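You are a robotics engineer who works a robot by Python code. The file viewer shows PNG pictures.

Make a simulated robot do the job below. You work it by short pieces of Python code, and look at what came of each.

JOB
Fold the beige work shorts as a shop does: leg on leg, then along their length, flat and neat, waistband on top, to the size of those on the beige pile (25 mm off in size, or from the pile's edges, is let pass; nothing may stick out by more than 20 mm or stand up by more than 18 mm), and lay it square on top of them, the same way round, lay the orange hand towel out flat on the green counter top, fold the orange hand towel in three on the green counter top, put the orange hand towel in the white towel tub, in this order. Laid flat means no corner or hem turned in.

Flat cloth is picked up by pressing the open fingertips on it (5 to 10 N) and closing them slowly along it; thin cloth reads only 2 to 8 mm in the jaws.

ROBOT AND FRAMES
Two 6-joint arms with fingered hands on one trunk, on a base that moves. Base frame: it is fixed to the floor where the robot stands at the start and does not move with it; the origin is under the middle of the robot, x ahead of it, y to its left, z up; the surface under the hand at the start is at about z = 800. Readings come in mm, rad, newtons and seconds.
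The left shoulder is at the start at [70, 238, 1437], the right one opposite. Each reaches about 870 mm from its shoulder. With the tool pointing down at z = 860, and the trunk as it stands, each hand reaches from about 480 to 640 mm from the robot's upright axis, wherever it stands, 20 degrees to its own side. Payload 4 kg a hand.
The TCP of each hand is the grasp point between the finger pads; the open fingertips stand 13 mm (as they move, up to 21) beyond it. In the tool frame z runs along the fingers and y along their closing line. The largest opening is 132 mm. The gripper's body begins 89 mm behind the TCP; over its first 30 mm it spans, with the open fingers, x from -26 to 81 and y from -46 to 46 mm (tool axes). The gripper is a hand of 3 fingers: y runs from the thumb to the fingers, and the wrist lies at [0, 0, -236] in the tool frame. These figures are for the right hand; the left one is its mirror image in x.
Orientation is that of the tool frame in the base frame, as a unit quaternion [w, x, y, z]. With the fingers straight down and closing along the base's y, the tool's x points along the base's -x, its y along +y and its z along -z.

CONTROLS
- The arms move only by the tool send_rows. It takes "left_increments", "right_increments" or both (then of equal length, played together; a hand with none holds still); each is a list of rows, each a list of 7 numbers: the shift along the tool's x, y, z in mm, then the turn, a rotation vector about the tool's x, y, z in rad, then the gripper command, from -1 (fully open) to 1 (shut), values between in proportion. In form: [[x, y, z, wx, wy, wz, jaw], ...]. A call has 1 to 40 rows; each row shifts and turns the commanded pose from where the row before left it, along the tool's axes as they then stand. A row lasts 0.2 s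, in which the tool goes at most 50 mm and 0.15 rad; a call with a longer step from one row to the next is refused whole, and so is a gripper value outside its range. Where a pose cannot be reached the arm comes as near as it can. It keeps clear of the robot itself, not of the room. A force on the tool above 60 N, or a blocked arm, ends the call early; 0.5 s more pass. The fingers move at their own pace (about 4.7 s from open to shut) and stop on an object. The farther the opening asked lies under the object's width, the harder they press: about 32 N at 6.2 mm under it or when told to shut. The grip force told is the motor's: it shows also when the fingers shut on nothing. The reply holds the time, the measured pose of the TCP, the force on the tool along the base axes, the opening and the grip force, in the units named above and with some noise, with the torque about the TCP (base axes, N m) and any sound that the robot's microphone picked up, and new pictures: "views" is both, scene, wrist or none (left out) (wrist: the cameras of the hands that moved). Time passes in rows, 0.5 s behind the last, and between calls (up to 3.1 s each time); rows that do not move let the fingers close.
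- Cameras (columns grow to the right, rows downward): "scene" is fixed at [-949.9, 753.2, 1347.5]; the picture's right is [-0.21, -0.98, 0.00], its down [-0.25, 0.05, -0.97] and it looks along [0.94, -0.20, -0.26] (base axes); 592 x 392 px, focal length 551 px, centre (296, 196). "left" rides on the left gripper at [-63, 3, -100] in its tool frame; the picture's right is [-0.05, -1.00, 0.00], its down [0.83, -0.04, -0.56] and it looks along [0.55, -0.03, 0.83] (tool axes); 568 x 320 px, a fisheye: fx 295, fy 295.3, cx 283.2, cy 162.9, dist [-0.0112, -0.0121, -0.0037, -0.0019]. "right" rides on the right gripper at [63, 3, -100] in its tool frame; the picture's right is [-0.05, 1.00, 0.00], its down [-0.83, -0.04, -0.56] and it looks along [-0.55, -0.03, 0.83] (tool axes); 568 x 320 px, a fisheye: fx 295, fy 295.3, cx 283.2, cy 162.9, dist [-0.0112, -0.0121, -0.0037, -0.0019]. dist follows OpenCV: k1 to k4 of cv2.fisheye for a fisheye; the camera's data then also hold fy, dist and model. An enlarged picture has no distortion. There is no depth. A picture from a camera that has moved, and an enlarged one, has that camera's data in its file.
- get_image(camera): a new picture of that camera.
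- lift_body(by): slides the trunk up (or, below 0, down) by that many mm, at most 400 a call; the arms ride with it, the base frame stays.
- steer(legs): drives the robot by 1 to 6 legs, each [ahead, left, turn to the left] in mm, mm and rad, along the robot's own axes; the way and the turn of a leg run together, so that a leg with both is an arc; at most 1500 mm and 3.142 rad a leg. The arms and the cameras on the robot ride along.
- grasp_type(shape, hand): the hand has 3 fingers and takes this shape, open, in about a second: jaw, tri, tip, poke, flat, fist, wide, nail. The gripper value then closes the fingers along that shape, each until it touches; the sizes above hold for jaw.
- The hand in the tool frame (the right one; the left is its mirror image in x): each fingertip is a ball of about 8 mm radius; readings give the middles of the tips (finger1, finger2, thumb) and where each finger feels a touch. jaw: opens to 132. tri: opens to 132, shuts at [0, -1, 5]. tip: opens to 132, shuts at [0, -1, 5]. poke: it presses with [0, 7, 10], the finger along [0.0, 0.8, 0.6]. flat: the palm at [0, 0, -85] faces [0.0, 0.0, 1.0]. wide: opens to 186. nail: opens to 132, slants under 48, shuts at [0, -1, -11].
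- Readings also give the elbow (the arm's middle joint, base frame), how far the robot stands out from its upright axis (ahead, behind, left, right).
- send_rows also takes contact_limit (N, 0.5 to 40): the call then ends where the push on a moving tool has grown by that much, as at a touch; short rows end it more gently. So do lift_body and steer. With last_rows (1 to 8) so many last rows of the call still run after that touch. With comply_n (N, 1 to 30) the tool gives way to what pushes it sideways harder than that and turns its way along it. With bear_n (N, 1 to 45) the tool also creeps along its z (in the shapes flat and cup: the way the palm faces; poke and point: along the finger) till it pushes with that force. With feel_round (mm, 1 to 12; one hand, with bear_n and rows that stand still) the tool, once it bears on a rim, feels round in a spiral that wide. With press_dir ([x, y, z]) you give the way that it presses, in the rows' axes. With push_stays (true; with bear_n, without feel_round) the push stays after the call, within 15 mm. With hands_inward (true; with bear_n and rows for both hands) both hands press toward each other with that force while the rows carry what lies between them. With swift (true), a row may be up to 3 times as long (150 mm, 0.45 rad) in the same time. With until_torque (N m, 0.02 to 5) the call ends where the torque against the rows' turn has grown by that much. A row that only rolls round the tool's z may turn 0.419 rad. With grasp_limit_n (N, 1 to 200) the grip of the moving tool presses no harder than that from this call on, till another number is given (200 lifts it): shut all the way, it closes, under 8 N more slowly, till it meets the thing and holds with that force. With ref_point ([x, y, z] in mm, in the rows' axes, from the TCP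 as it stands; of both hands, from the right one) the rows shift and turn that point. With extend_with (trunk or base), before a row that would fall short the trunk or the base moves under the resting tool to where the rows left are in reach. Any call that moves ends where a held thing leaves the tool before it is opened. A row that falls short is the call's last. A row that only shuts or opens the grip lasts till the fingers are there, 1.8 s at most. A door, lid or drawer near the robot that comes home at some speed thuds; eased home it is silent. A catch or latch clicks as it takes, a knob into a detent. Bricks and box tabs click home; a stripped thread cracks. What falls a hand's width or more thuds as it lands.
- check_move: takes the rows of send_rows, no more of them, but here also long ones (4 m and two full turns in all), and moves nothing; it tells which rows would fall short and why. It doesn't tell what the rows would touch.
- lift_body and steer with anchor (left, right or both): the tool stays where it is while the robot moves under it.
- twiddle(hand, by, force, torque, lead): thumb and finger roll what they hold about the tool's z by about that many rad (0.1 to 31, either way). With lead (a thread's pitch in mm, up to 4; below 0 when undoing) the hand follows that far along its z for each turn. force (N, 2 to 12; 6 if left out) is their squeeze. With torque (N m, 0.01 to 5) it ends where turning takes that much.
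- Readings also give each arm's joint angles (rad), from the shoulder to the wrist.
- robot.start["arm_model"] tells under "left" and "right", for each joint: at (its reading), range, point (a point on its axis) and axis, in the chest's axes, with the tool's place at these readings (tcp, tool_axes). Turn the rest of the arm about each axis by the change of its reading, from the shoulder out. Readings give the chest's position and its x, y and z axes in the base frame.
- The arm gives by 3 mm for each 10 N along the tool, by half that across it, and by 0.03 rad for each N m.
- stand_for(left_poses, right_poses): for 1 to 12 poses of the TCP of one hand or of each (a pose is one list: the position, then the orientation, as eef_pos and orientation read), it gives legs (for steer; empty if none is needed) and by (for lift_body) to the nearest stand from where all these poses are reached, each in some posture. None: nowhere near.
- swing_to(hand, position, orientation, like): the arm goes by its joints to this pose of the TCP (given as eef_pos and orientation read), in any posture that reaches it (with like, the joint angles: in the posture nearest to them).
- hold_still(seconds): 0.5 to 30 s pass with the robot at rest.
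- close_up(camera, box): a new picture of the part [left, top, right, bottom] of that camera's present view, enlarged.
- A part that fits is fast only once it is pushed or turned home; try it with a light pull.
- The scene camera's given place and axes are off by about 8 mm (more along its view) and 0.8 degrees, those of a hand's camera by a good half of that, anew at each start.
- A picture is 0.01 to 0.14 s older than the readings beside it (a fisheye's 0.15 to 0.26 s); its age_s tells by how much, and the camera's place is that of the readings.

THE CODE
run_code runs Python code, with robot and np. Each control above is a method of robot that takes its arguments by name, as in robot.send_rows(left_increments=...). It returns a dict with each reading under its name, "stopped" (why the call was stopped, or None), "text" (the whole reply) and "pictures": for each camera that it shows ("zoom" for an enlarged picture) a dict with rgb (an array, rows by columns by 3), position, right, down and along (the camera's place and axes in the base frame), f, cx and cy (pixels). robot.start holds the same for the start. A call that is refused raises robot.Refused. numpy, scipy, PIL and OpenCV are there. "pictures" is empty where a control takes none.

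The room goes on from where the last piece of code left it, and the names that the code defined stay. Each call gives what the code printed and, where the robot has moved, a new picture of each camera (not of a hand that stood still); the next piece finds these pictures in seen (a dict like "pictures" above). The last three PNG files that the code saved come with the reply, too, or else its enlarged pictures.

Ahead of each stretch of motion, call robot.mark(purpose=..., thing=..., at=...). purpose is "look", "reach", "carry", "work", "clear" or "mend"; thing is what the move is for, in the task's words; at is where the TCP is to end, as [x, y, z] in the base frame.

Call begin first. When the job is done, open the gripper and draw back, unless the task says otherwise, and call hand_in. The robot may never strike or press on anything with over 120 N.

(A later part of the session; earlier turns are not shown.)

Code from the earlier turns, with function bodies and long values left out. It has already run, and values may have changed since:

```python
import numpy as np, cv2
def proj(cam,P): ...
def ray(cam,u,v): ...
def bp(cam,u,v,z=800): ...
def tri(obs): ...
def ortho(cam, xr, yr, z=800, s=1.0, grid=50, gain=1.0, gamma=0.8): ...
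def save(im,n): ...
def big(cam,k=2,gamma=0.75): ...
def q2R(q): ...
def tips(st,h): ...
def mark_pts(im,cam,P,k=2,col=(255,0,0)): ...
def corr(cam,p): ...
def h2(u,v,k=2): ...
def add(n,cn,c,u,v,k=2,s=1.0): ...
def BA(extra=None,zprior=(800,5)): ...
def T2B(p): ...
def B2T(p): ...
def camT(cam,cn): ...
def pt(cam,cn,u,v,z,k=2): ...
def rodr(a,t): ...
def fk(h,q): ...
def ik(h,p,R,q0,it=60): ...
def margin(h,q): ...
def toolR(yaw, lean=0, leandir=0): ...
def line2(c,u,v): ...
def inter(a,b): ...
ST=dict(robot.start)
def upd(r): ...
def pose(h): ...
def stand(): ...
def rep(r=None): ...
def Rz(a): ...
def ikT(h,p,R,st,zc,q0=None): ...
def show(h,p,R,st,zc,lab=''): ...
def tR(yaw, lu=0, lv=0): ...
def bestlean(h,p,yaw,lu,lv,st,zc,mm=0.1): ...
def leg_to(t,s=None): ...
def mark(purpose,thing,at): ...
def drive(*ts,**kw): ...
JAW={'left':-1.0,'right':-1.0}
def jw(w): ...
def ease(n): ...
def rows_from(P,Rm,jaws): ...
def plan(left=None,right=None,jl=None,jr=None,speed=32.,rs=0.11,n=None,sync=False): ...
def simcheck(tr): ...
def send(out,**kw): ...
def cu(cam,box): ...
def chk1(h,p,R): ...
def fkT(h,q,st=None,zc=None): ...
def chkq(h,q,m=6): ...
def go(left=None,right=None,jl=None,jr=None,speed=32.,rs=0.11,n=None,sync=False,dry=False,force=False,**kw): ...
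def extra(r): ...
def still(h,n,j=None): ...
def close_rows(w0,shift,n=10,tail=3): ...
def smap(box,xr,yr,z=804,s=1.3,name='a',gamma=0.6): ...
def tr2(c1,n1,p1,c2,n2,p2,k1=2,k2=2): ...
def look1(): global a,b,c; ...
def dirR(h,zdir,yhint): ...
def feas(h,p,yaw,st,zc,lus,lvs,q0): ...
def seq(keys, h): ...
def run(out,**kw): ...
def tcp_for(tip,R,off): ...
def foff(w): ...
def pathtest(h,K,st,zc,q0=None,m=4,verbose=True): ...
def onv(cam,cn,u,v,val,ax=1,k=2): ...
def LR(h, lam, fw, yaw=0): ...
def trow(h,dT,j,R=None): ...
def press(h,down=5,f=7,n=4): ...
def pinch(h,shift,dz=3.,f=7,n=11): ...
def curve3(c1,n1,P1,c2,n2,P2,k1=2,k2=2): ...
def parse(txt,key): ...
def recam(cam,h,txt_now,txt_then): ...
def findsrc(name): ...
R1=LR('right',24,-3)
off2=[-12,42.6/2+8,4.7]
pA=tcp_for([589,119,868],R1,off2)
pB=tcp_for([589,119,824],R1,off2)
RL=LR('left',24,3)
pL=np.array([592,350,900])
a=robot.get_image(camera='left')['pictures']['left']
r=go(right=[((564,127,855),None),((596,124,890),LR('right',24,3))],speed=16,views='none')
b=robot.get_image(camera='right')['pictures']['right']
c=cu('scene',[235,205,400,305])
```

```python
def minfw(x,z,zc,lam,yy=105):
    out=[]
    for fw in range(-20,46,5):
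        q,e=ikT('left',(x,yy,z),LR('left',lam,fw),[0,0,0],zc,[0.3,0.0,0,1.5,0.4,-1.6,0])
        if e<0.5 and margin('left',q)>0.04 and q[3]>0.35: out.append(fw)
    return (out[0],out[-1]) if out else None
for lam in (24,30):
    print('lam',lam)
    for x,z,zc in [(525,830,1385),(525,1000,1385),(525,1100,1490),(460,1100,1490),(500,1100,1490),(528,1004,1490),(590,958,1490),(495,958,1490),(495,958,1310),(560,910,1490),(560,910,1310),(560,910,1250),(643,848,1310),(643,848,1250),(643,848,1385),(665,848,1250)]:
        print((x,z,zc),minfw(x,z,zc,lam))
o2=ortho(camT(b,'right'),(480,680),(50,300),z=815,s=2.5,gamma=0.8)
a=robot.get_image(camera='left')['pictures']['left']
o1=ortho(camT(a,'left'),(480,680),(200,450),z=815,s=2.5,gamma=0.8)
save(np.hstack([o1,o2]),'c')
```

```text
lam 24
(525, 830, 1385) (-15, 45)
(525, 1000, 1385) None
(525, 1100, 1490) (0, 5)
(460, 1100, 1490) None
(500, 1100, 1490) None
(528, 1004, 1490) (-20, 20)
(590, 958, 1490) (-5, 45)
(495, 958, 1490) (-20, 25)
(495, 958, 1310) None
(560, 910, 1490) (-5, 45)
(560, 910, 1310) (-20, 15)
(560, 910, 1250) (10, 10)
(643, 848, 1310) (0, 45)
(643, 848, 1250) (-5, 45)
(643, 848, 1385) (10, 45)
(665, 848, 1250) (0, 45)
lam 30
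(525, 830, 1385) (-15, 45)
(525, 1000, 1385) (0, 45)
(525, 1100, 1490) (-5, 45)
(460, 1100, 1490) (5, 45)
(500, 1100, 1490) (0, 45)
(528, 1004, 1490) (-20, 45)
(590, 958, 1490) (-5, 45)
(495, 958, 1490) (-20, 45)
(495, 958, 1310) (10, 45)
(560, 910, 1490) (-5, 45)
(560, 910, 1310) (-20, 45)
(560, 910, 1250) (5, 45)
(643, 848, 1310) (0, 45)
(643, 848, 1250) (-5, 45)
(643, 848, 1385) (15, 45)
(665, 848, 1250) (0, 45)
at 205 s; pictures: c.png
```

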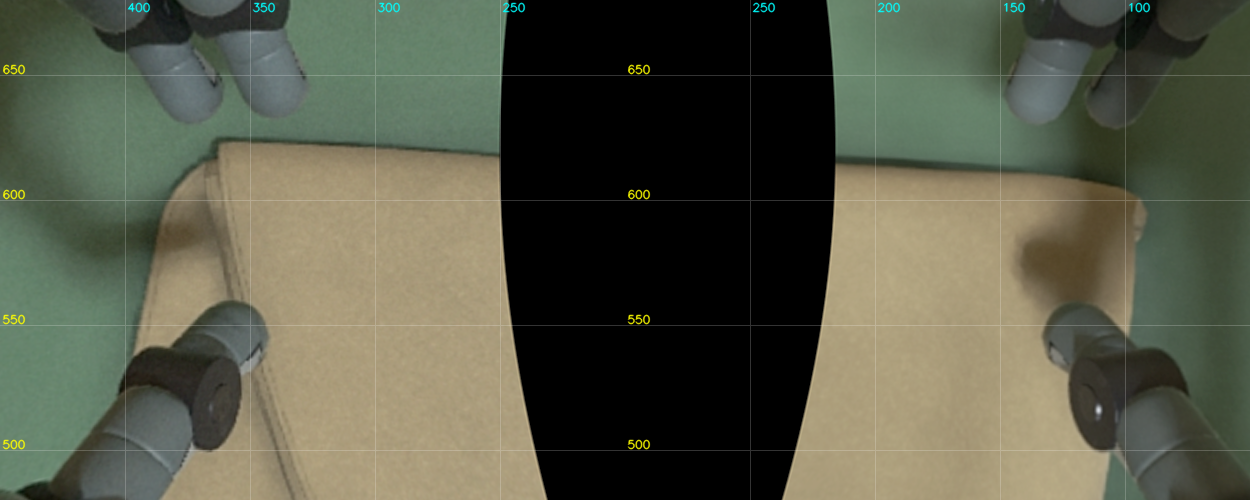

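```python
RR=LR('right',28,-2); RL=LR('left',28,-2)
pR=np.array([601.5,134,821.]); pL=np.array([613.5,338,821.])
mark('reach','beige work shorts',pL)
r=go(right=[(pR+[0,-3,28],RR),(pR,RR)],left=[(pL+[0,3,32],RL),(pL,RL)],jl=jw(43),jr=jw(43),speed=18,views='none')
r=send({h:[[0,0,1.5,0,0,0,JAW[h]]]+still(h,5) for h in ('left','right')},bear_n=7,views='none'); rep(r); extra(r)
for h in ('left','right'): print([B2T(np.array(t)).round(1) for t in tips(ST,h)])
b=robot.get_image(camera='right')['pictures']['right']; save(big(b,2,0.8),'b')
c=cu('scene',[235,205,400,305]); save(big(c,2,0.6),'a')
a=robot.get_image(camera='left')['pictures']['left']; save(big(a,2,0.7),'c')
```

```text
left rows 6 worst err 0.0 min marg 0.09 max dq 0.16 end q [ 0.5  -0.04  0.    0.87  0.47 -1.42 -0.05]
right rows 6 worst err 0.0 min marg 0.07 max dq 0.12 end q [ 0.46 -0.06  0.    0.94  0.44 -1.44 -0.04]
stopped: None
t 206.7 stand [ 68.6 233.8] -0.2 chest z 1385.6
left [613.6 338.  822.1] y [ 1.   -0.   -0.04] z [-0.04 -0.47 -0.88] w 41.5 gf 0.1 F [0.  0.5 1.9] q [ 0.49 -0.03  0.    0.91  0.47 -1.44 -0.04]
right [601.6 133.7 821.5] y [ 1.    0.01 -0.03] z [-0.03  0.47 -0.88] w 43.2 gf 0.0 F [-0.4 -0.7  2.1] q [ 0.44 -0.06  0.    0.98  0.44 -1.45 -0.04]
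  >> left_touch: [-, [16.1, 28.3, 15.1], -]
stopped: None
t 208.4 stand [ 68.6 233.8] -0.2 chest z 1385.6
left [614.1 336.5 821.6] y [ 1.    0.   -0.03] z [-0.03 -0.47 -0.88] w 42.6 gf 0.0 F [-0.1  2.7  7.9] q [ 0.49 -0.04  0.    0.9   0.46 -1.43 -0.05]
right [601.7 134.4 820.9] y [ 1.    0.01 -0.03] z [-0.03  0.47 -0.88] w 42.6 gf 0.0 F [-0.8 -2.2  7.1] q [ 0.44 -0.06  0.    0.97  0.44 -1.44 -0.04]
  >> left_mean force: [-0.6, 2.05, 5.97]
  >> left_touch: [-, [16.5, 27.6, 14.1], -]
  >> right_mean force: [0.37, -1.89, 6.69]
  >> right_touch: [-, [-16.6, 29.3, 13.9], -]
[array([642.6, 324.3, 821.4]), array([642.5, 344. , 811.2]), array([582.8, 334.9, 819. ])]
[array([632.1, 147.5, 821.1]), array([630.6, 125.9, 810. ]), array([570.5, 136.7, 818.9])]
at 208 s; pictures: scene, right, left, b.png, a.png, c.png
```

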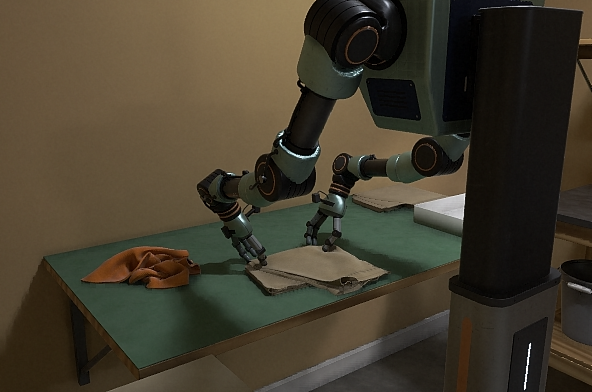

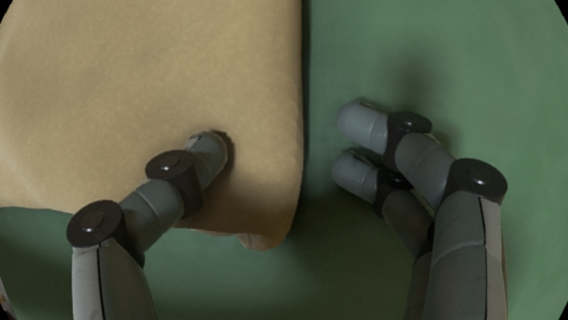

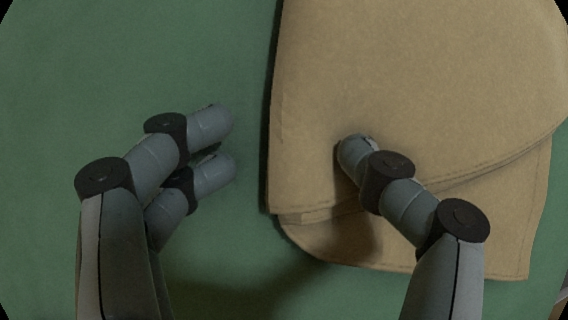

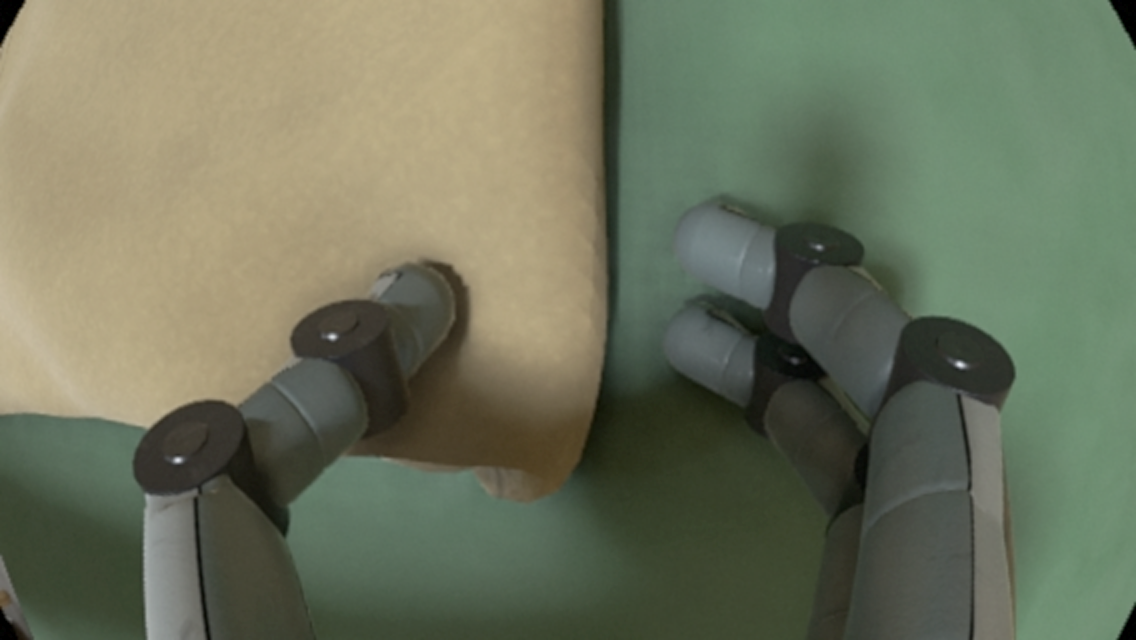

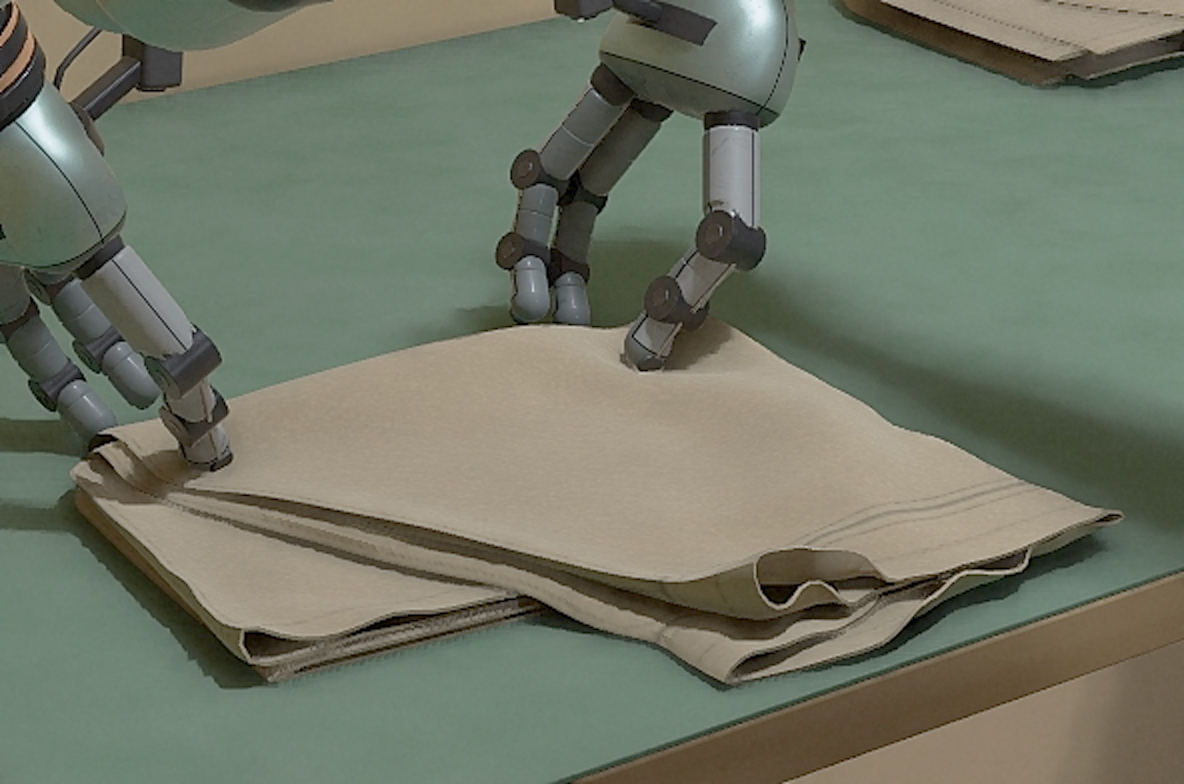

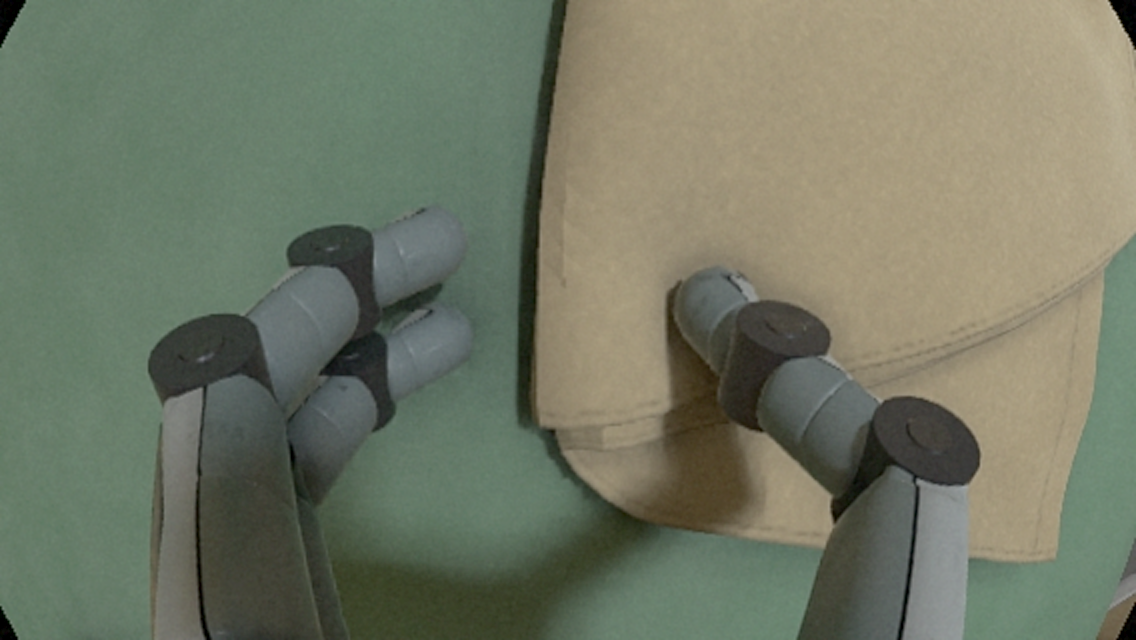

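```python
mark('reach','beige work shorts',[594,337,821])
out={}
for h in ('left','right'):
    p,R=pose(h); R2=LR(h,28,2); n=11
    P=[p,p+[0,0,-0.8],p+[0,0,-1.6]]; Rm=[R,LR(h,28,0),R2]; J=[JAW[h]]*2
    P+= [P[-1]]; Rm+=[R2]; J+=[JAW[h]]
    for i in range(1,n+1):
        P.append(P[3]+np.array([-19,0,-1.5])*i/n); Rm.append(R2); J.append(jw(43*(1-i/n)))
    for i in range(3): P.append(P[-1]); Rm.append(R2); J.append(1.0)
    out[h]=rows_from(P,Rm,J)
r=send(out,bear_n=8,grasp_limit_n=18,views='none'); rep(r); extra(r)
for h in ('left','right'): print([B2T(np.array(t)).round(1) for t in tips(ST,h)])
b=robot.get_image(camera='right')['pictures']['right']; save(big(b,2,0.8),'b')
c=cu('scene',[235,205,400,305]); save(big(c,2,0.6),'a')
a=robot.get_image(camera='left')['pictures']['left']; save(big(a,2,0.7),'c')
```

```text
stopped: None
t 212.2 stand [ 68.6 233.8] -0.2 chest z 1385.6
left [597.3 334.2 819. ] y [1.   0.   0.04] z [ 0.04 -0.47 -0.88] w 12.8 gf 18.0 F [ 2.6  0.7 10.6] q [ 0.36 -0.05  0.    1.09  0.45 -1.41 -0.05]
right [585.1 136.  819.5] y [ 1.   -0.    0.03] z [ 0.03  0.48 -0.88] w 13.3 gf 18.1 F [ 1.7 -1.  10.5] q [ 0.32 -0.07  0.    1.14  0.44 -1.43 -0.04]
  >> left_mean force: [2.54, 1.43, 9.93]
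  >> left_touch: [-, [15.5, 10.7, 13.4], -]
  >> right_mean force: [1.79, 0.16, 9.88]
[array([607.9, 321.5, 820.9]), array([610.7, 343. , 810.2]), array([588.3, 334. , 818.6])]
[array([594.3, 147.9, 822.9]), array([596.9, 127.1, 811.1]), array([575. , 137.5, 817.6])]
at 212 s; pictures: scene, right, left, b.png, a.png, c.png
```

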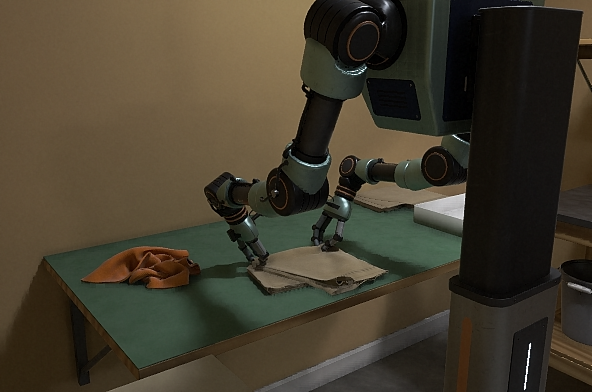

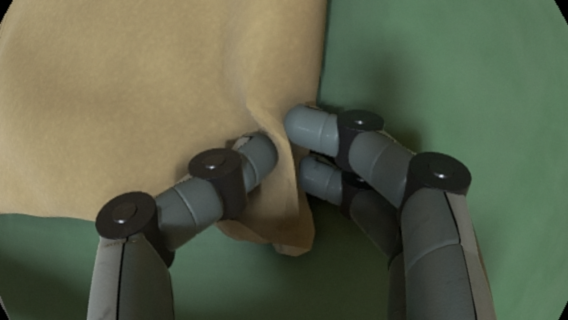

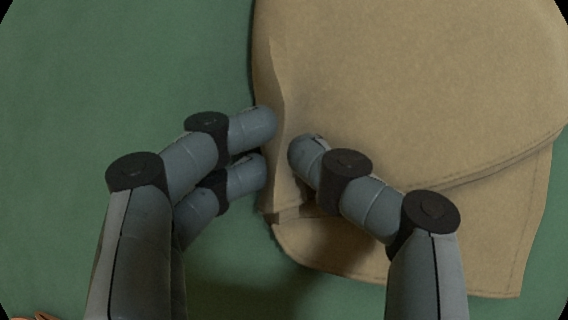

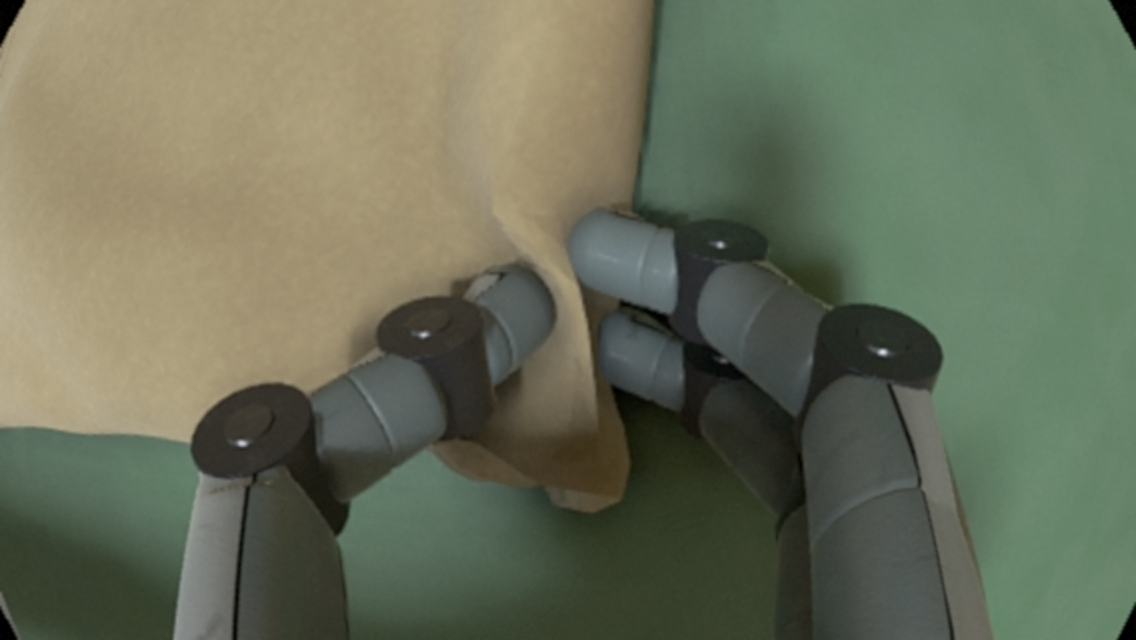

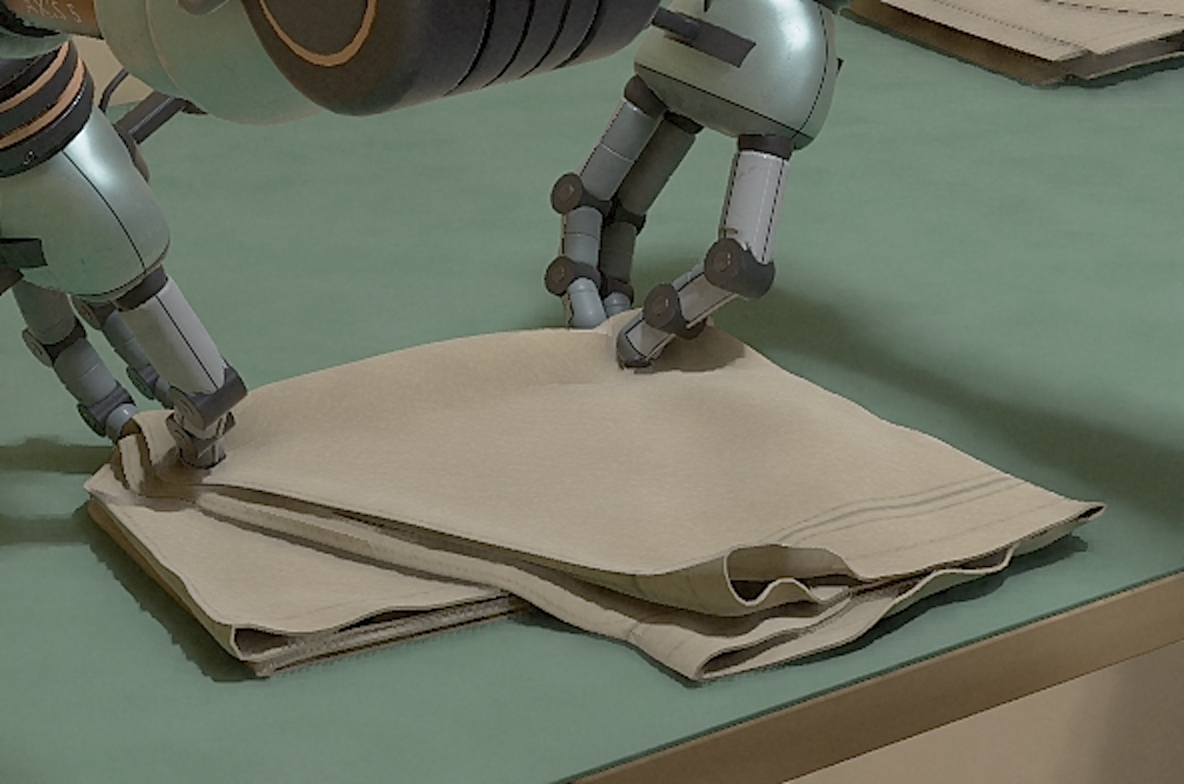

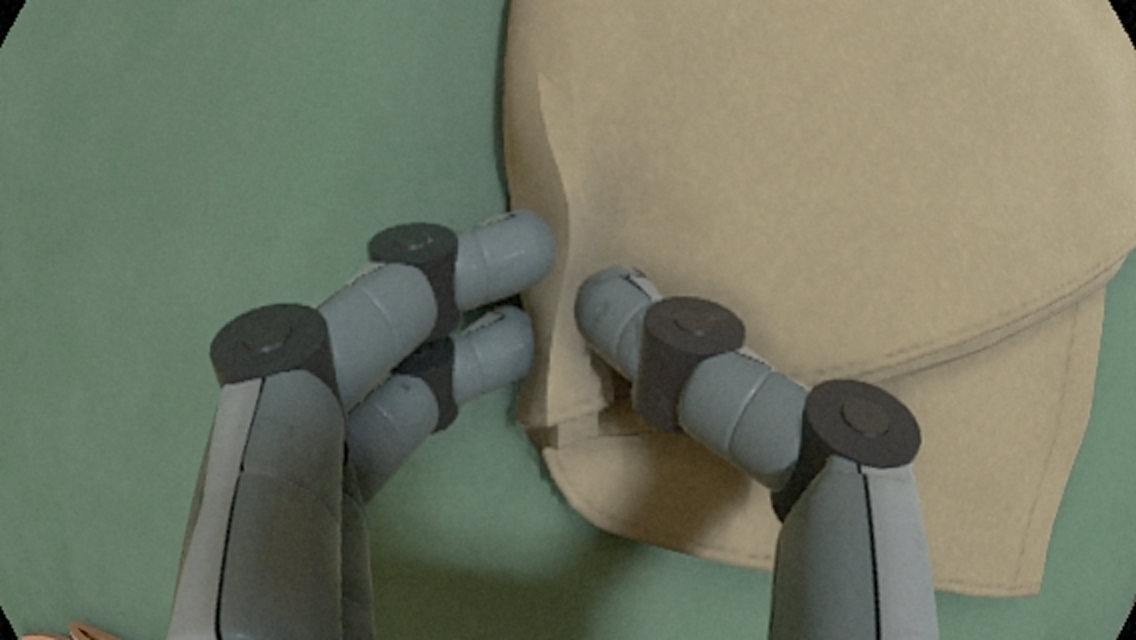

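```python
mark('carry','beige work shorts',[597,334,920])
r=upd(robot.lift_body(by=102)); rep(r)
b=robot.get_image(camera='right')['pictures']['right']; save(big(b,2,0.8),'b')
c=cu('scene',[225,180,400,305]); save(big(c,2,0.6),'a')
a=robot.get_image(camera='left')['pictures']['left']; save(big(a,2,0.7),'c')
```

```text
stopped: None
t 214.1 stand [ 68.6 233.8] -0.2 chest z 1487.9
left [595.1 334.9 914.7] y [1.   0.   0.03] z [ 0.03 -0.47 -0.88] w 7.5 gf 8.5 F [-0.1 -0.  -0.4] q [ 0.35 -0.04  0.    1.08  0.45 -1.41 -0.06]
right [583.  135.4 916.7] y [ 1.   -0.    0.03] z [ 0.02  0.47 -0.88] w 8.4 gf 17.9 F [-0.4 -0.1 -0.1] q [ 0.31 -0.06  0.    1.14  0.44 -1.43 -0.04]
at 214 s; pictures: scene, right, left, b.png, a.png, c.png
```

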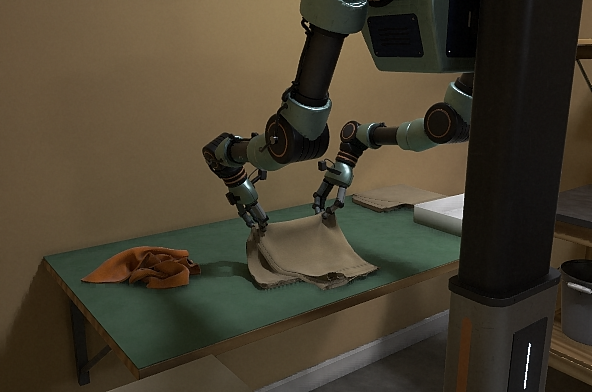

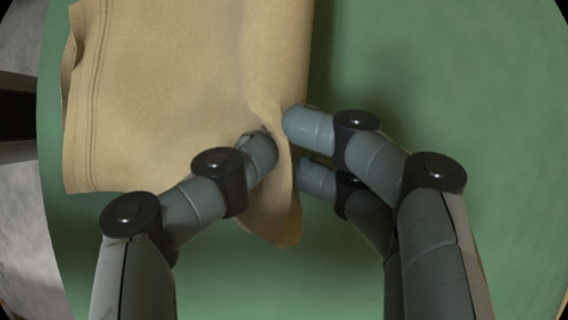

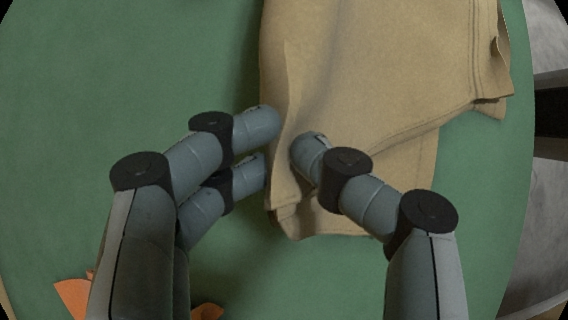

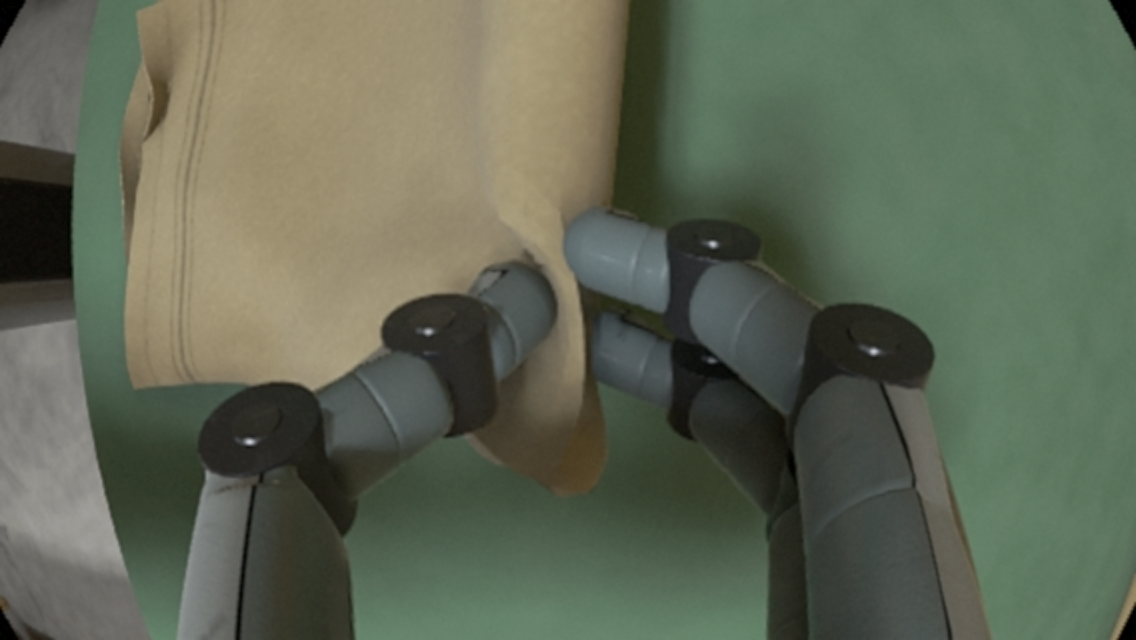

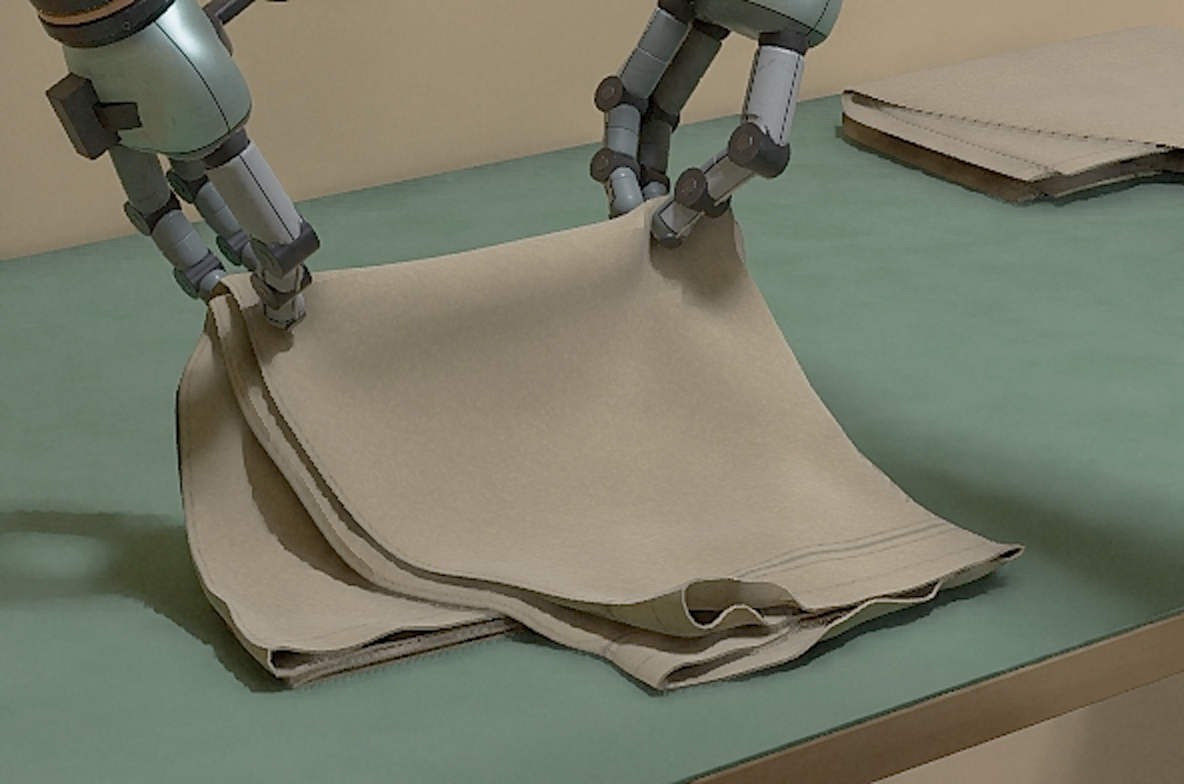

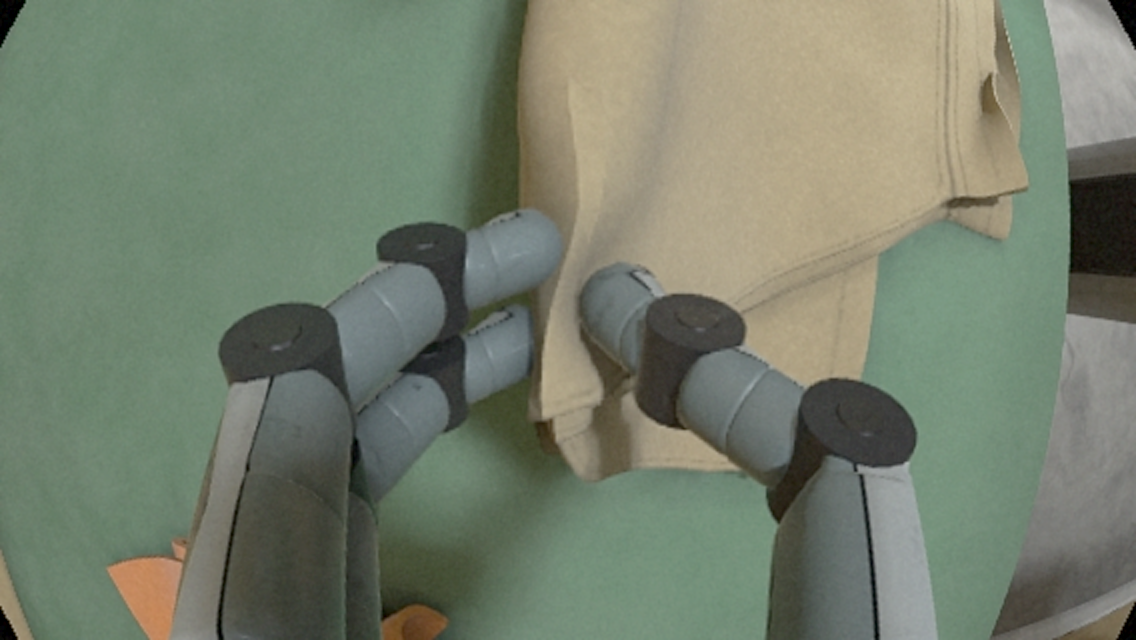

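```python
mark('carry','beige work shorts',[570,335,1112])
r=go(left=[((580,335,1010),LR('left',29,4)),((560,335,1112),LR('left',30,7))],right=[((574,135.5,1004),LR('right',29,4)),((560,135.5,1102),LR('right',30,7))],speed=16,sync=True,views='none')
b=robot.get_image(camera='right')['pictures']['right']; save(big(b,2,0.8),'b')
c=cu('scene',[210,120,420,300]); save(big(c,2,0.6),'a')
a=robot.get_image(camera='left')['pictures']['left']; save(big(a,2,0.7),'c')
```

```text
left rows 16 worst err 0.0 min marg 0.09 max dq 0.08 end q [ 0.25 -0.06  0.    1.83  0.5  -1.91  0.19]
right rows 16 worst err 0.0 min marg 0.06 max dq 0.07 end q [ 0.24 -0.09  0.    1.8   0.46 -1.89  0.16]
stopped: None
t 217.8 stand [ 68.6 233.8] -0.2 chest z 1487.8
left [ 559.6  336.  1112.5] y [ 0.99 -0.    0.12] z [ 0.1  -0.5  -0.86] w 7.0 gf 8.2 F [ 0.2  0.1 -1.2] q [ 0.24 -0.05  0.    1.85  0.5  -1.93  0.2 ]
right [ 559.3  135.8 1102.5] y [ 0.99 -0.    0.12] z [ 0.1   0.5  -0.86] w 8.1 gf 17.8 F [-0.4 -0.2 -0.1] q [ 0.23 -0.09  0.    1.83  0.46 -1.9   0.17]
at 219 s; pictures: scene, right, left, b.png, a.png, c.png
```

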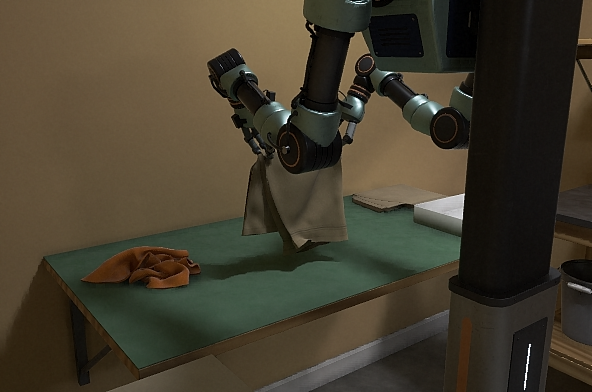

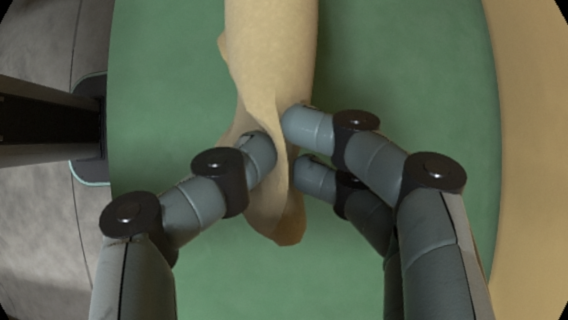

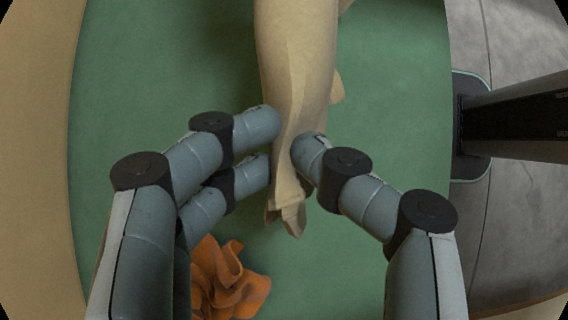

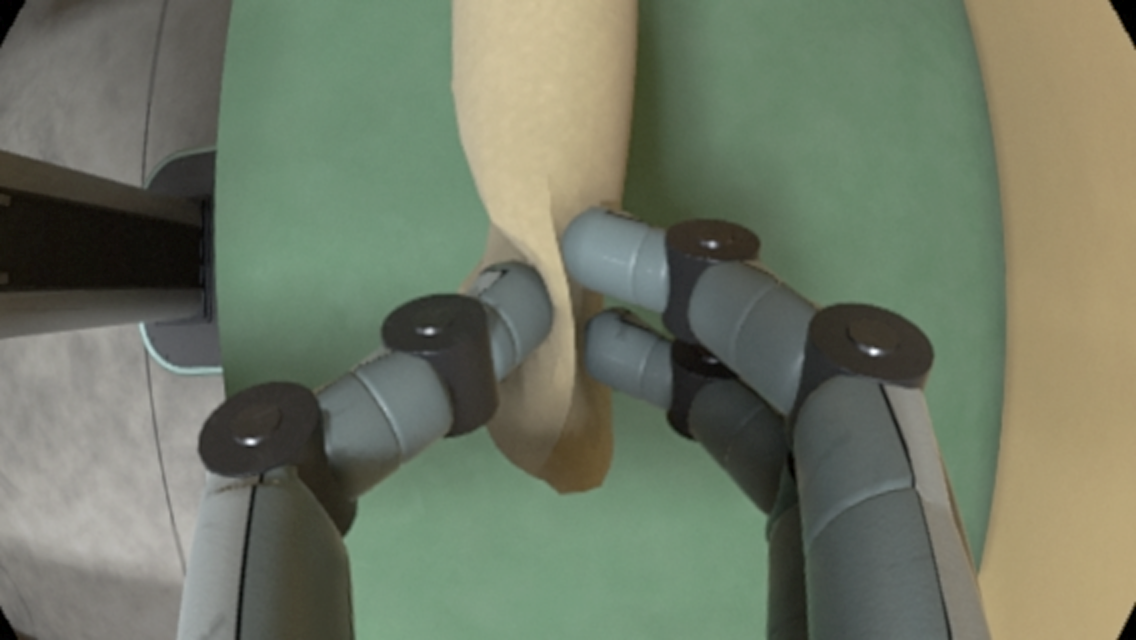

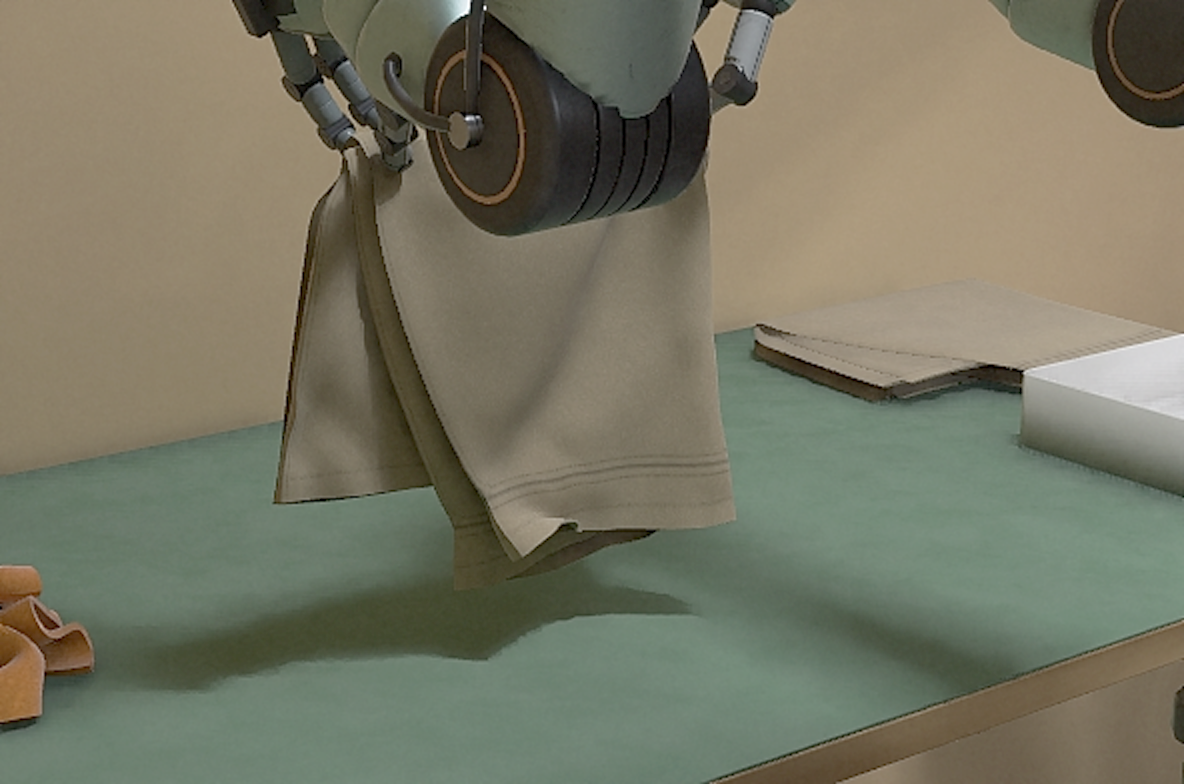

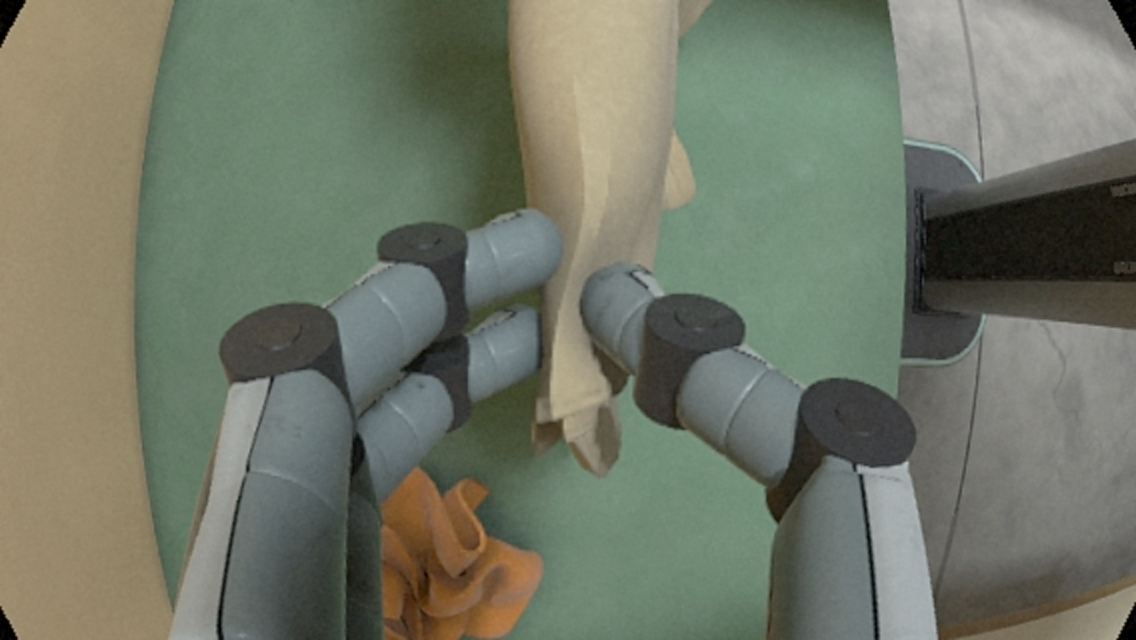

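```python
for nm,p,v in [('waist right',(735,519),100),('L left',(522,557),272),('R left',(455,590),290),('hem left',(275,503),412),('hem mid',(430,487),300)]:
    print(nm,onv(c,'scene',*p,v), onv(c,'scene',*p,560,ax=0))
print(pt(c,'scene',1020,445,800),pt(c,'scene',1024,372,861),pt(c,'scene',880,400,800),pt(c,'scene',755,328,828),pt(c,'scene',985,282,828),pt(c,'scene',975,365,828))
```

```text
waist right [517.3 100.  854. ] [560.   60.7 834.1]
L left [513.3 272.  866.7] [560.  236.5 845.5]
R left [555.9 290.  837.2] [560.  287.1 835.3]
hem left [559.4 412.  915.6] [560.  411.7 915.3]
hem mid [567.2 300.  901.1] [560. 305. 904.]
[ 633.2 -302.   800. ] [ 627.4 -294.8  861. ] [ 785.9 -304.5  800. ] [ 942.4 -308.   828. ] [ 942.9 -601.1  828. ] [ 745.2 -371.5  828. ]
at 219 s; pictures: none, as the robot has not moved
```

```python
mark('carry','beige work shorts',[696,-363,1112])
r=drive([205,-70,0],[205,-465,0],contact_limit=15)
b=robot.get_image(camera='right')['pictures']['right']; save(big(b,2,0.8),'b')
c=cu('scene',[330,110,480,245]); save(big(c,2,0.6),'a')
a=robot.get_image(camera='left')['pictures']['left']; save(big(a,2,0.7),'c')
```

```text
stopped: None
t 234.4 stand [ 206.6 -462.5] -0.1 chest z 1487.9
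left [ 698.6 -361.1 1112.4] y [ 0.99 -0.01  0.12] z [ 0.1  -0.5  -0.86] w 7.0 gf 7.8 F [-0.   0.2 -1.3] q [ 0.24 -0.05  0.    1.86  0.51 -1.92  0.19]
right [ 697.8 -560.7 1102.1] y [ 0.99 -0.    0.13] z [ 0.11  0.5  -0.86] w 8.1 gf 18.5 F [-0.5 -0.4 -0.3] q [ 0.23 -0.1   0.    1.84  0.45 -1.9   0.16]
at 234 s; pictures: scene, right, left, b.png, a.png, c.png
```

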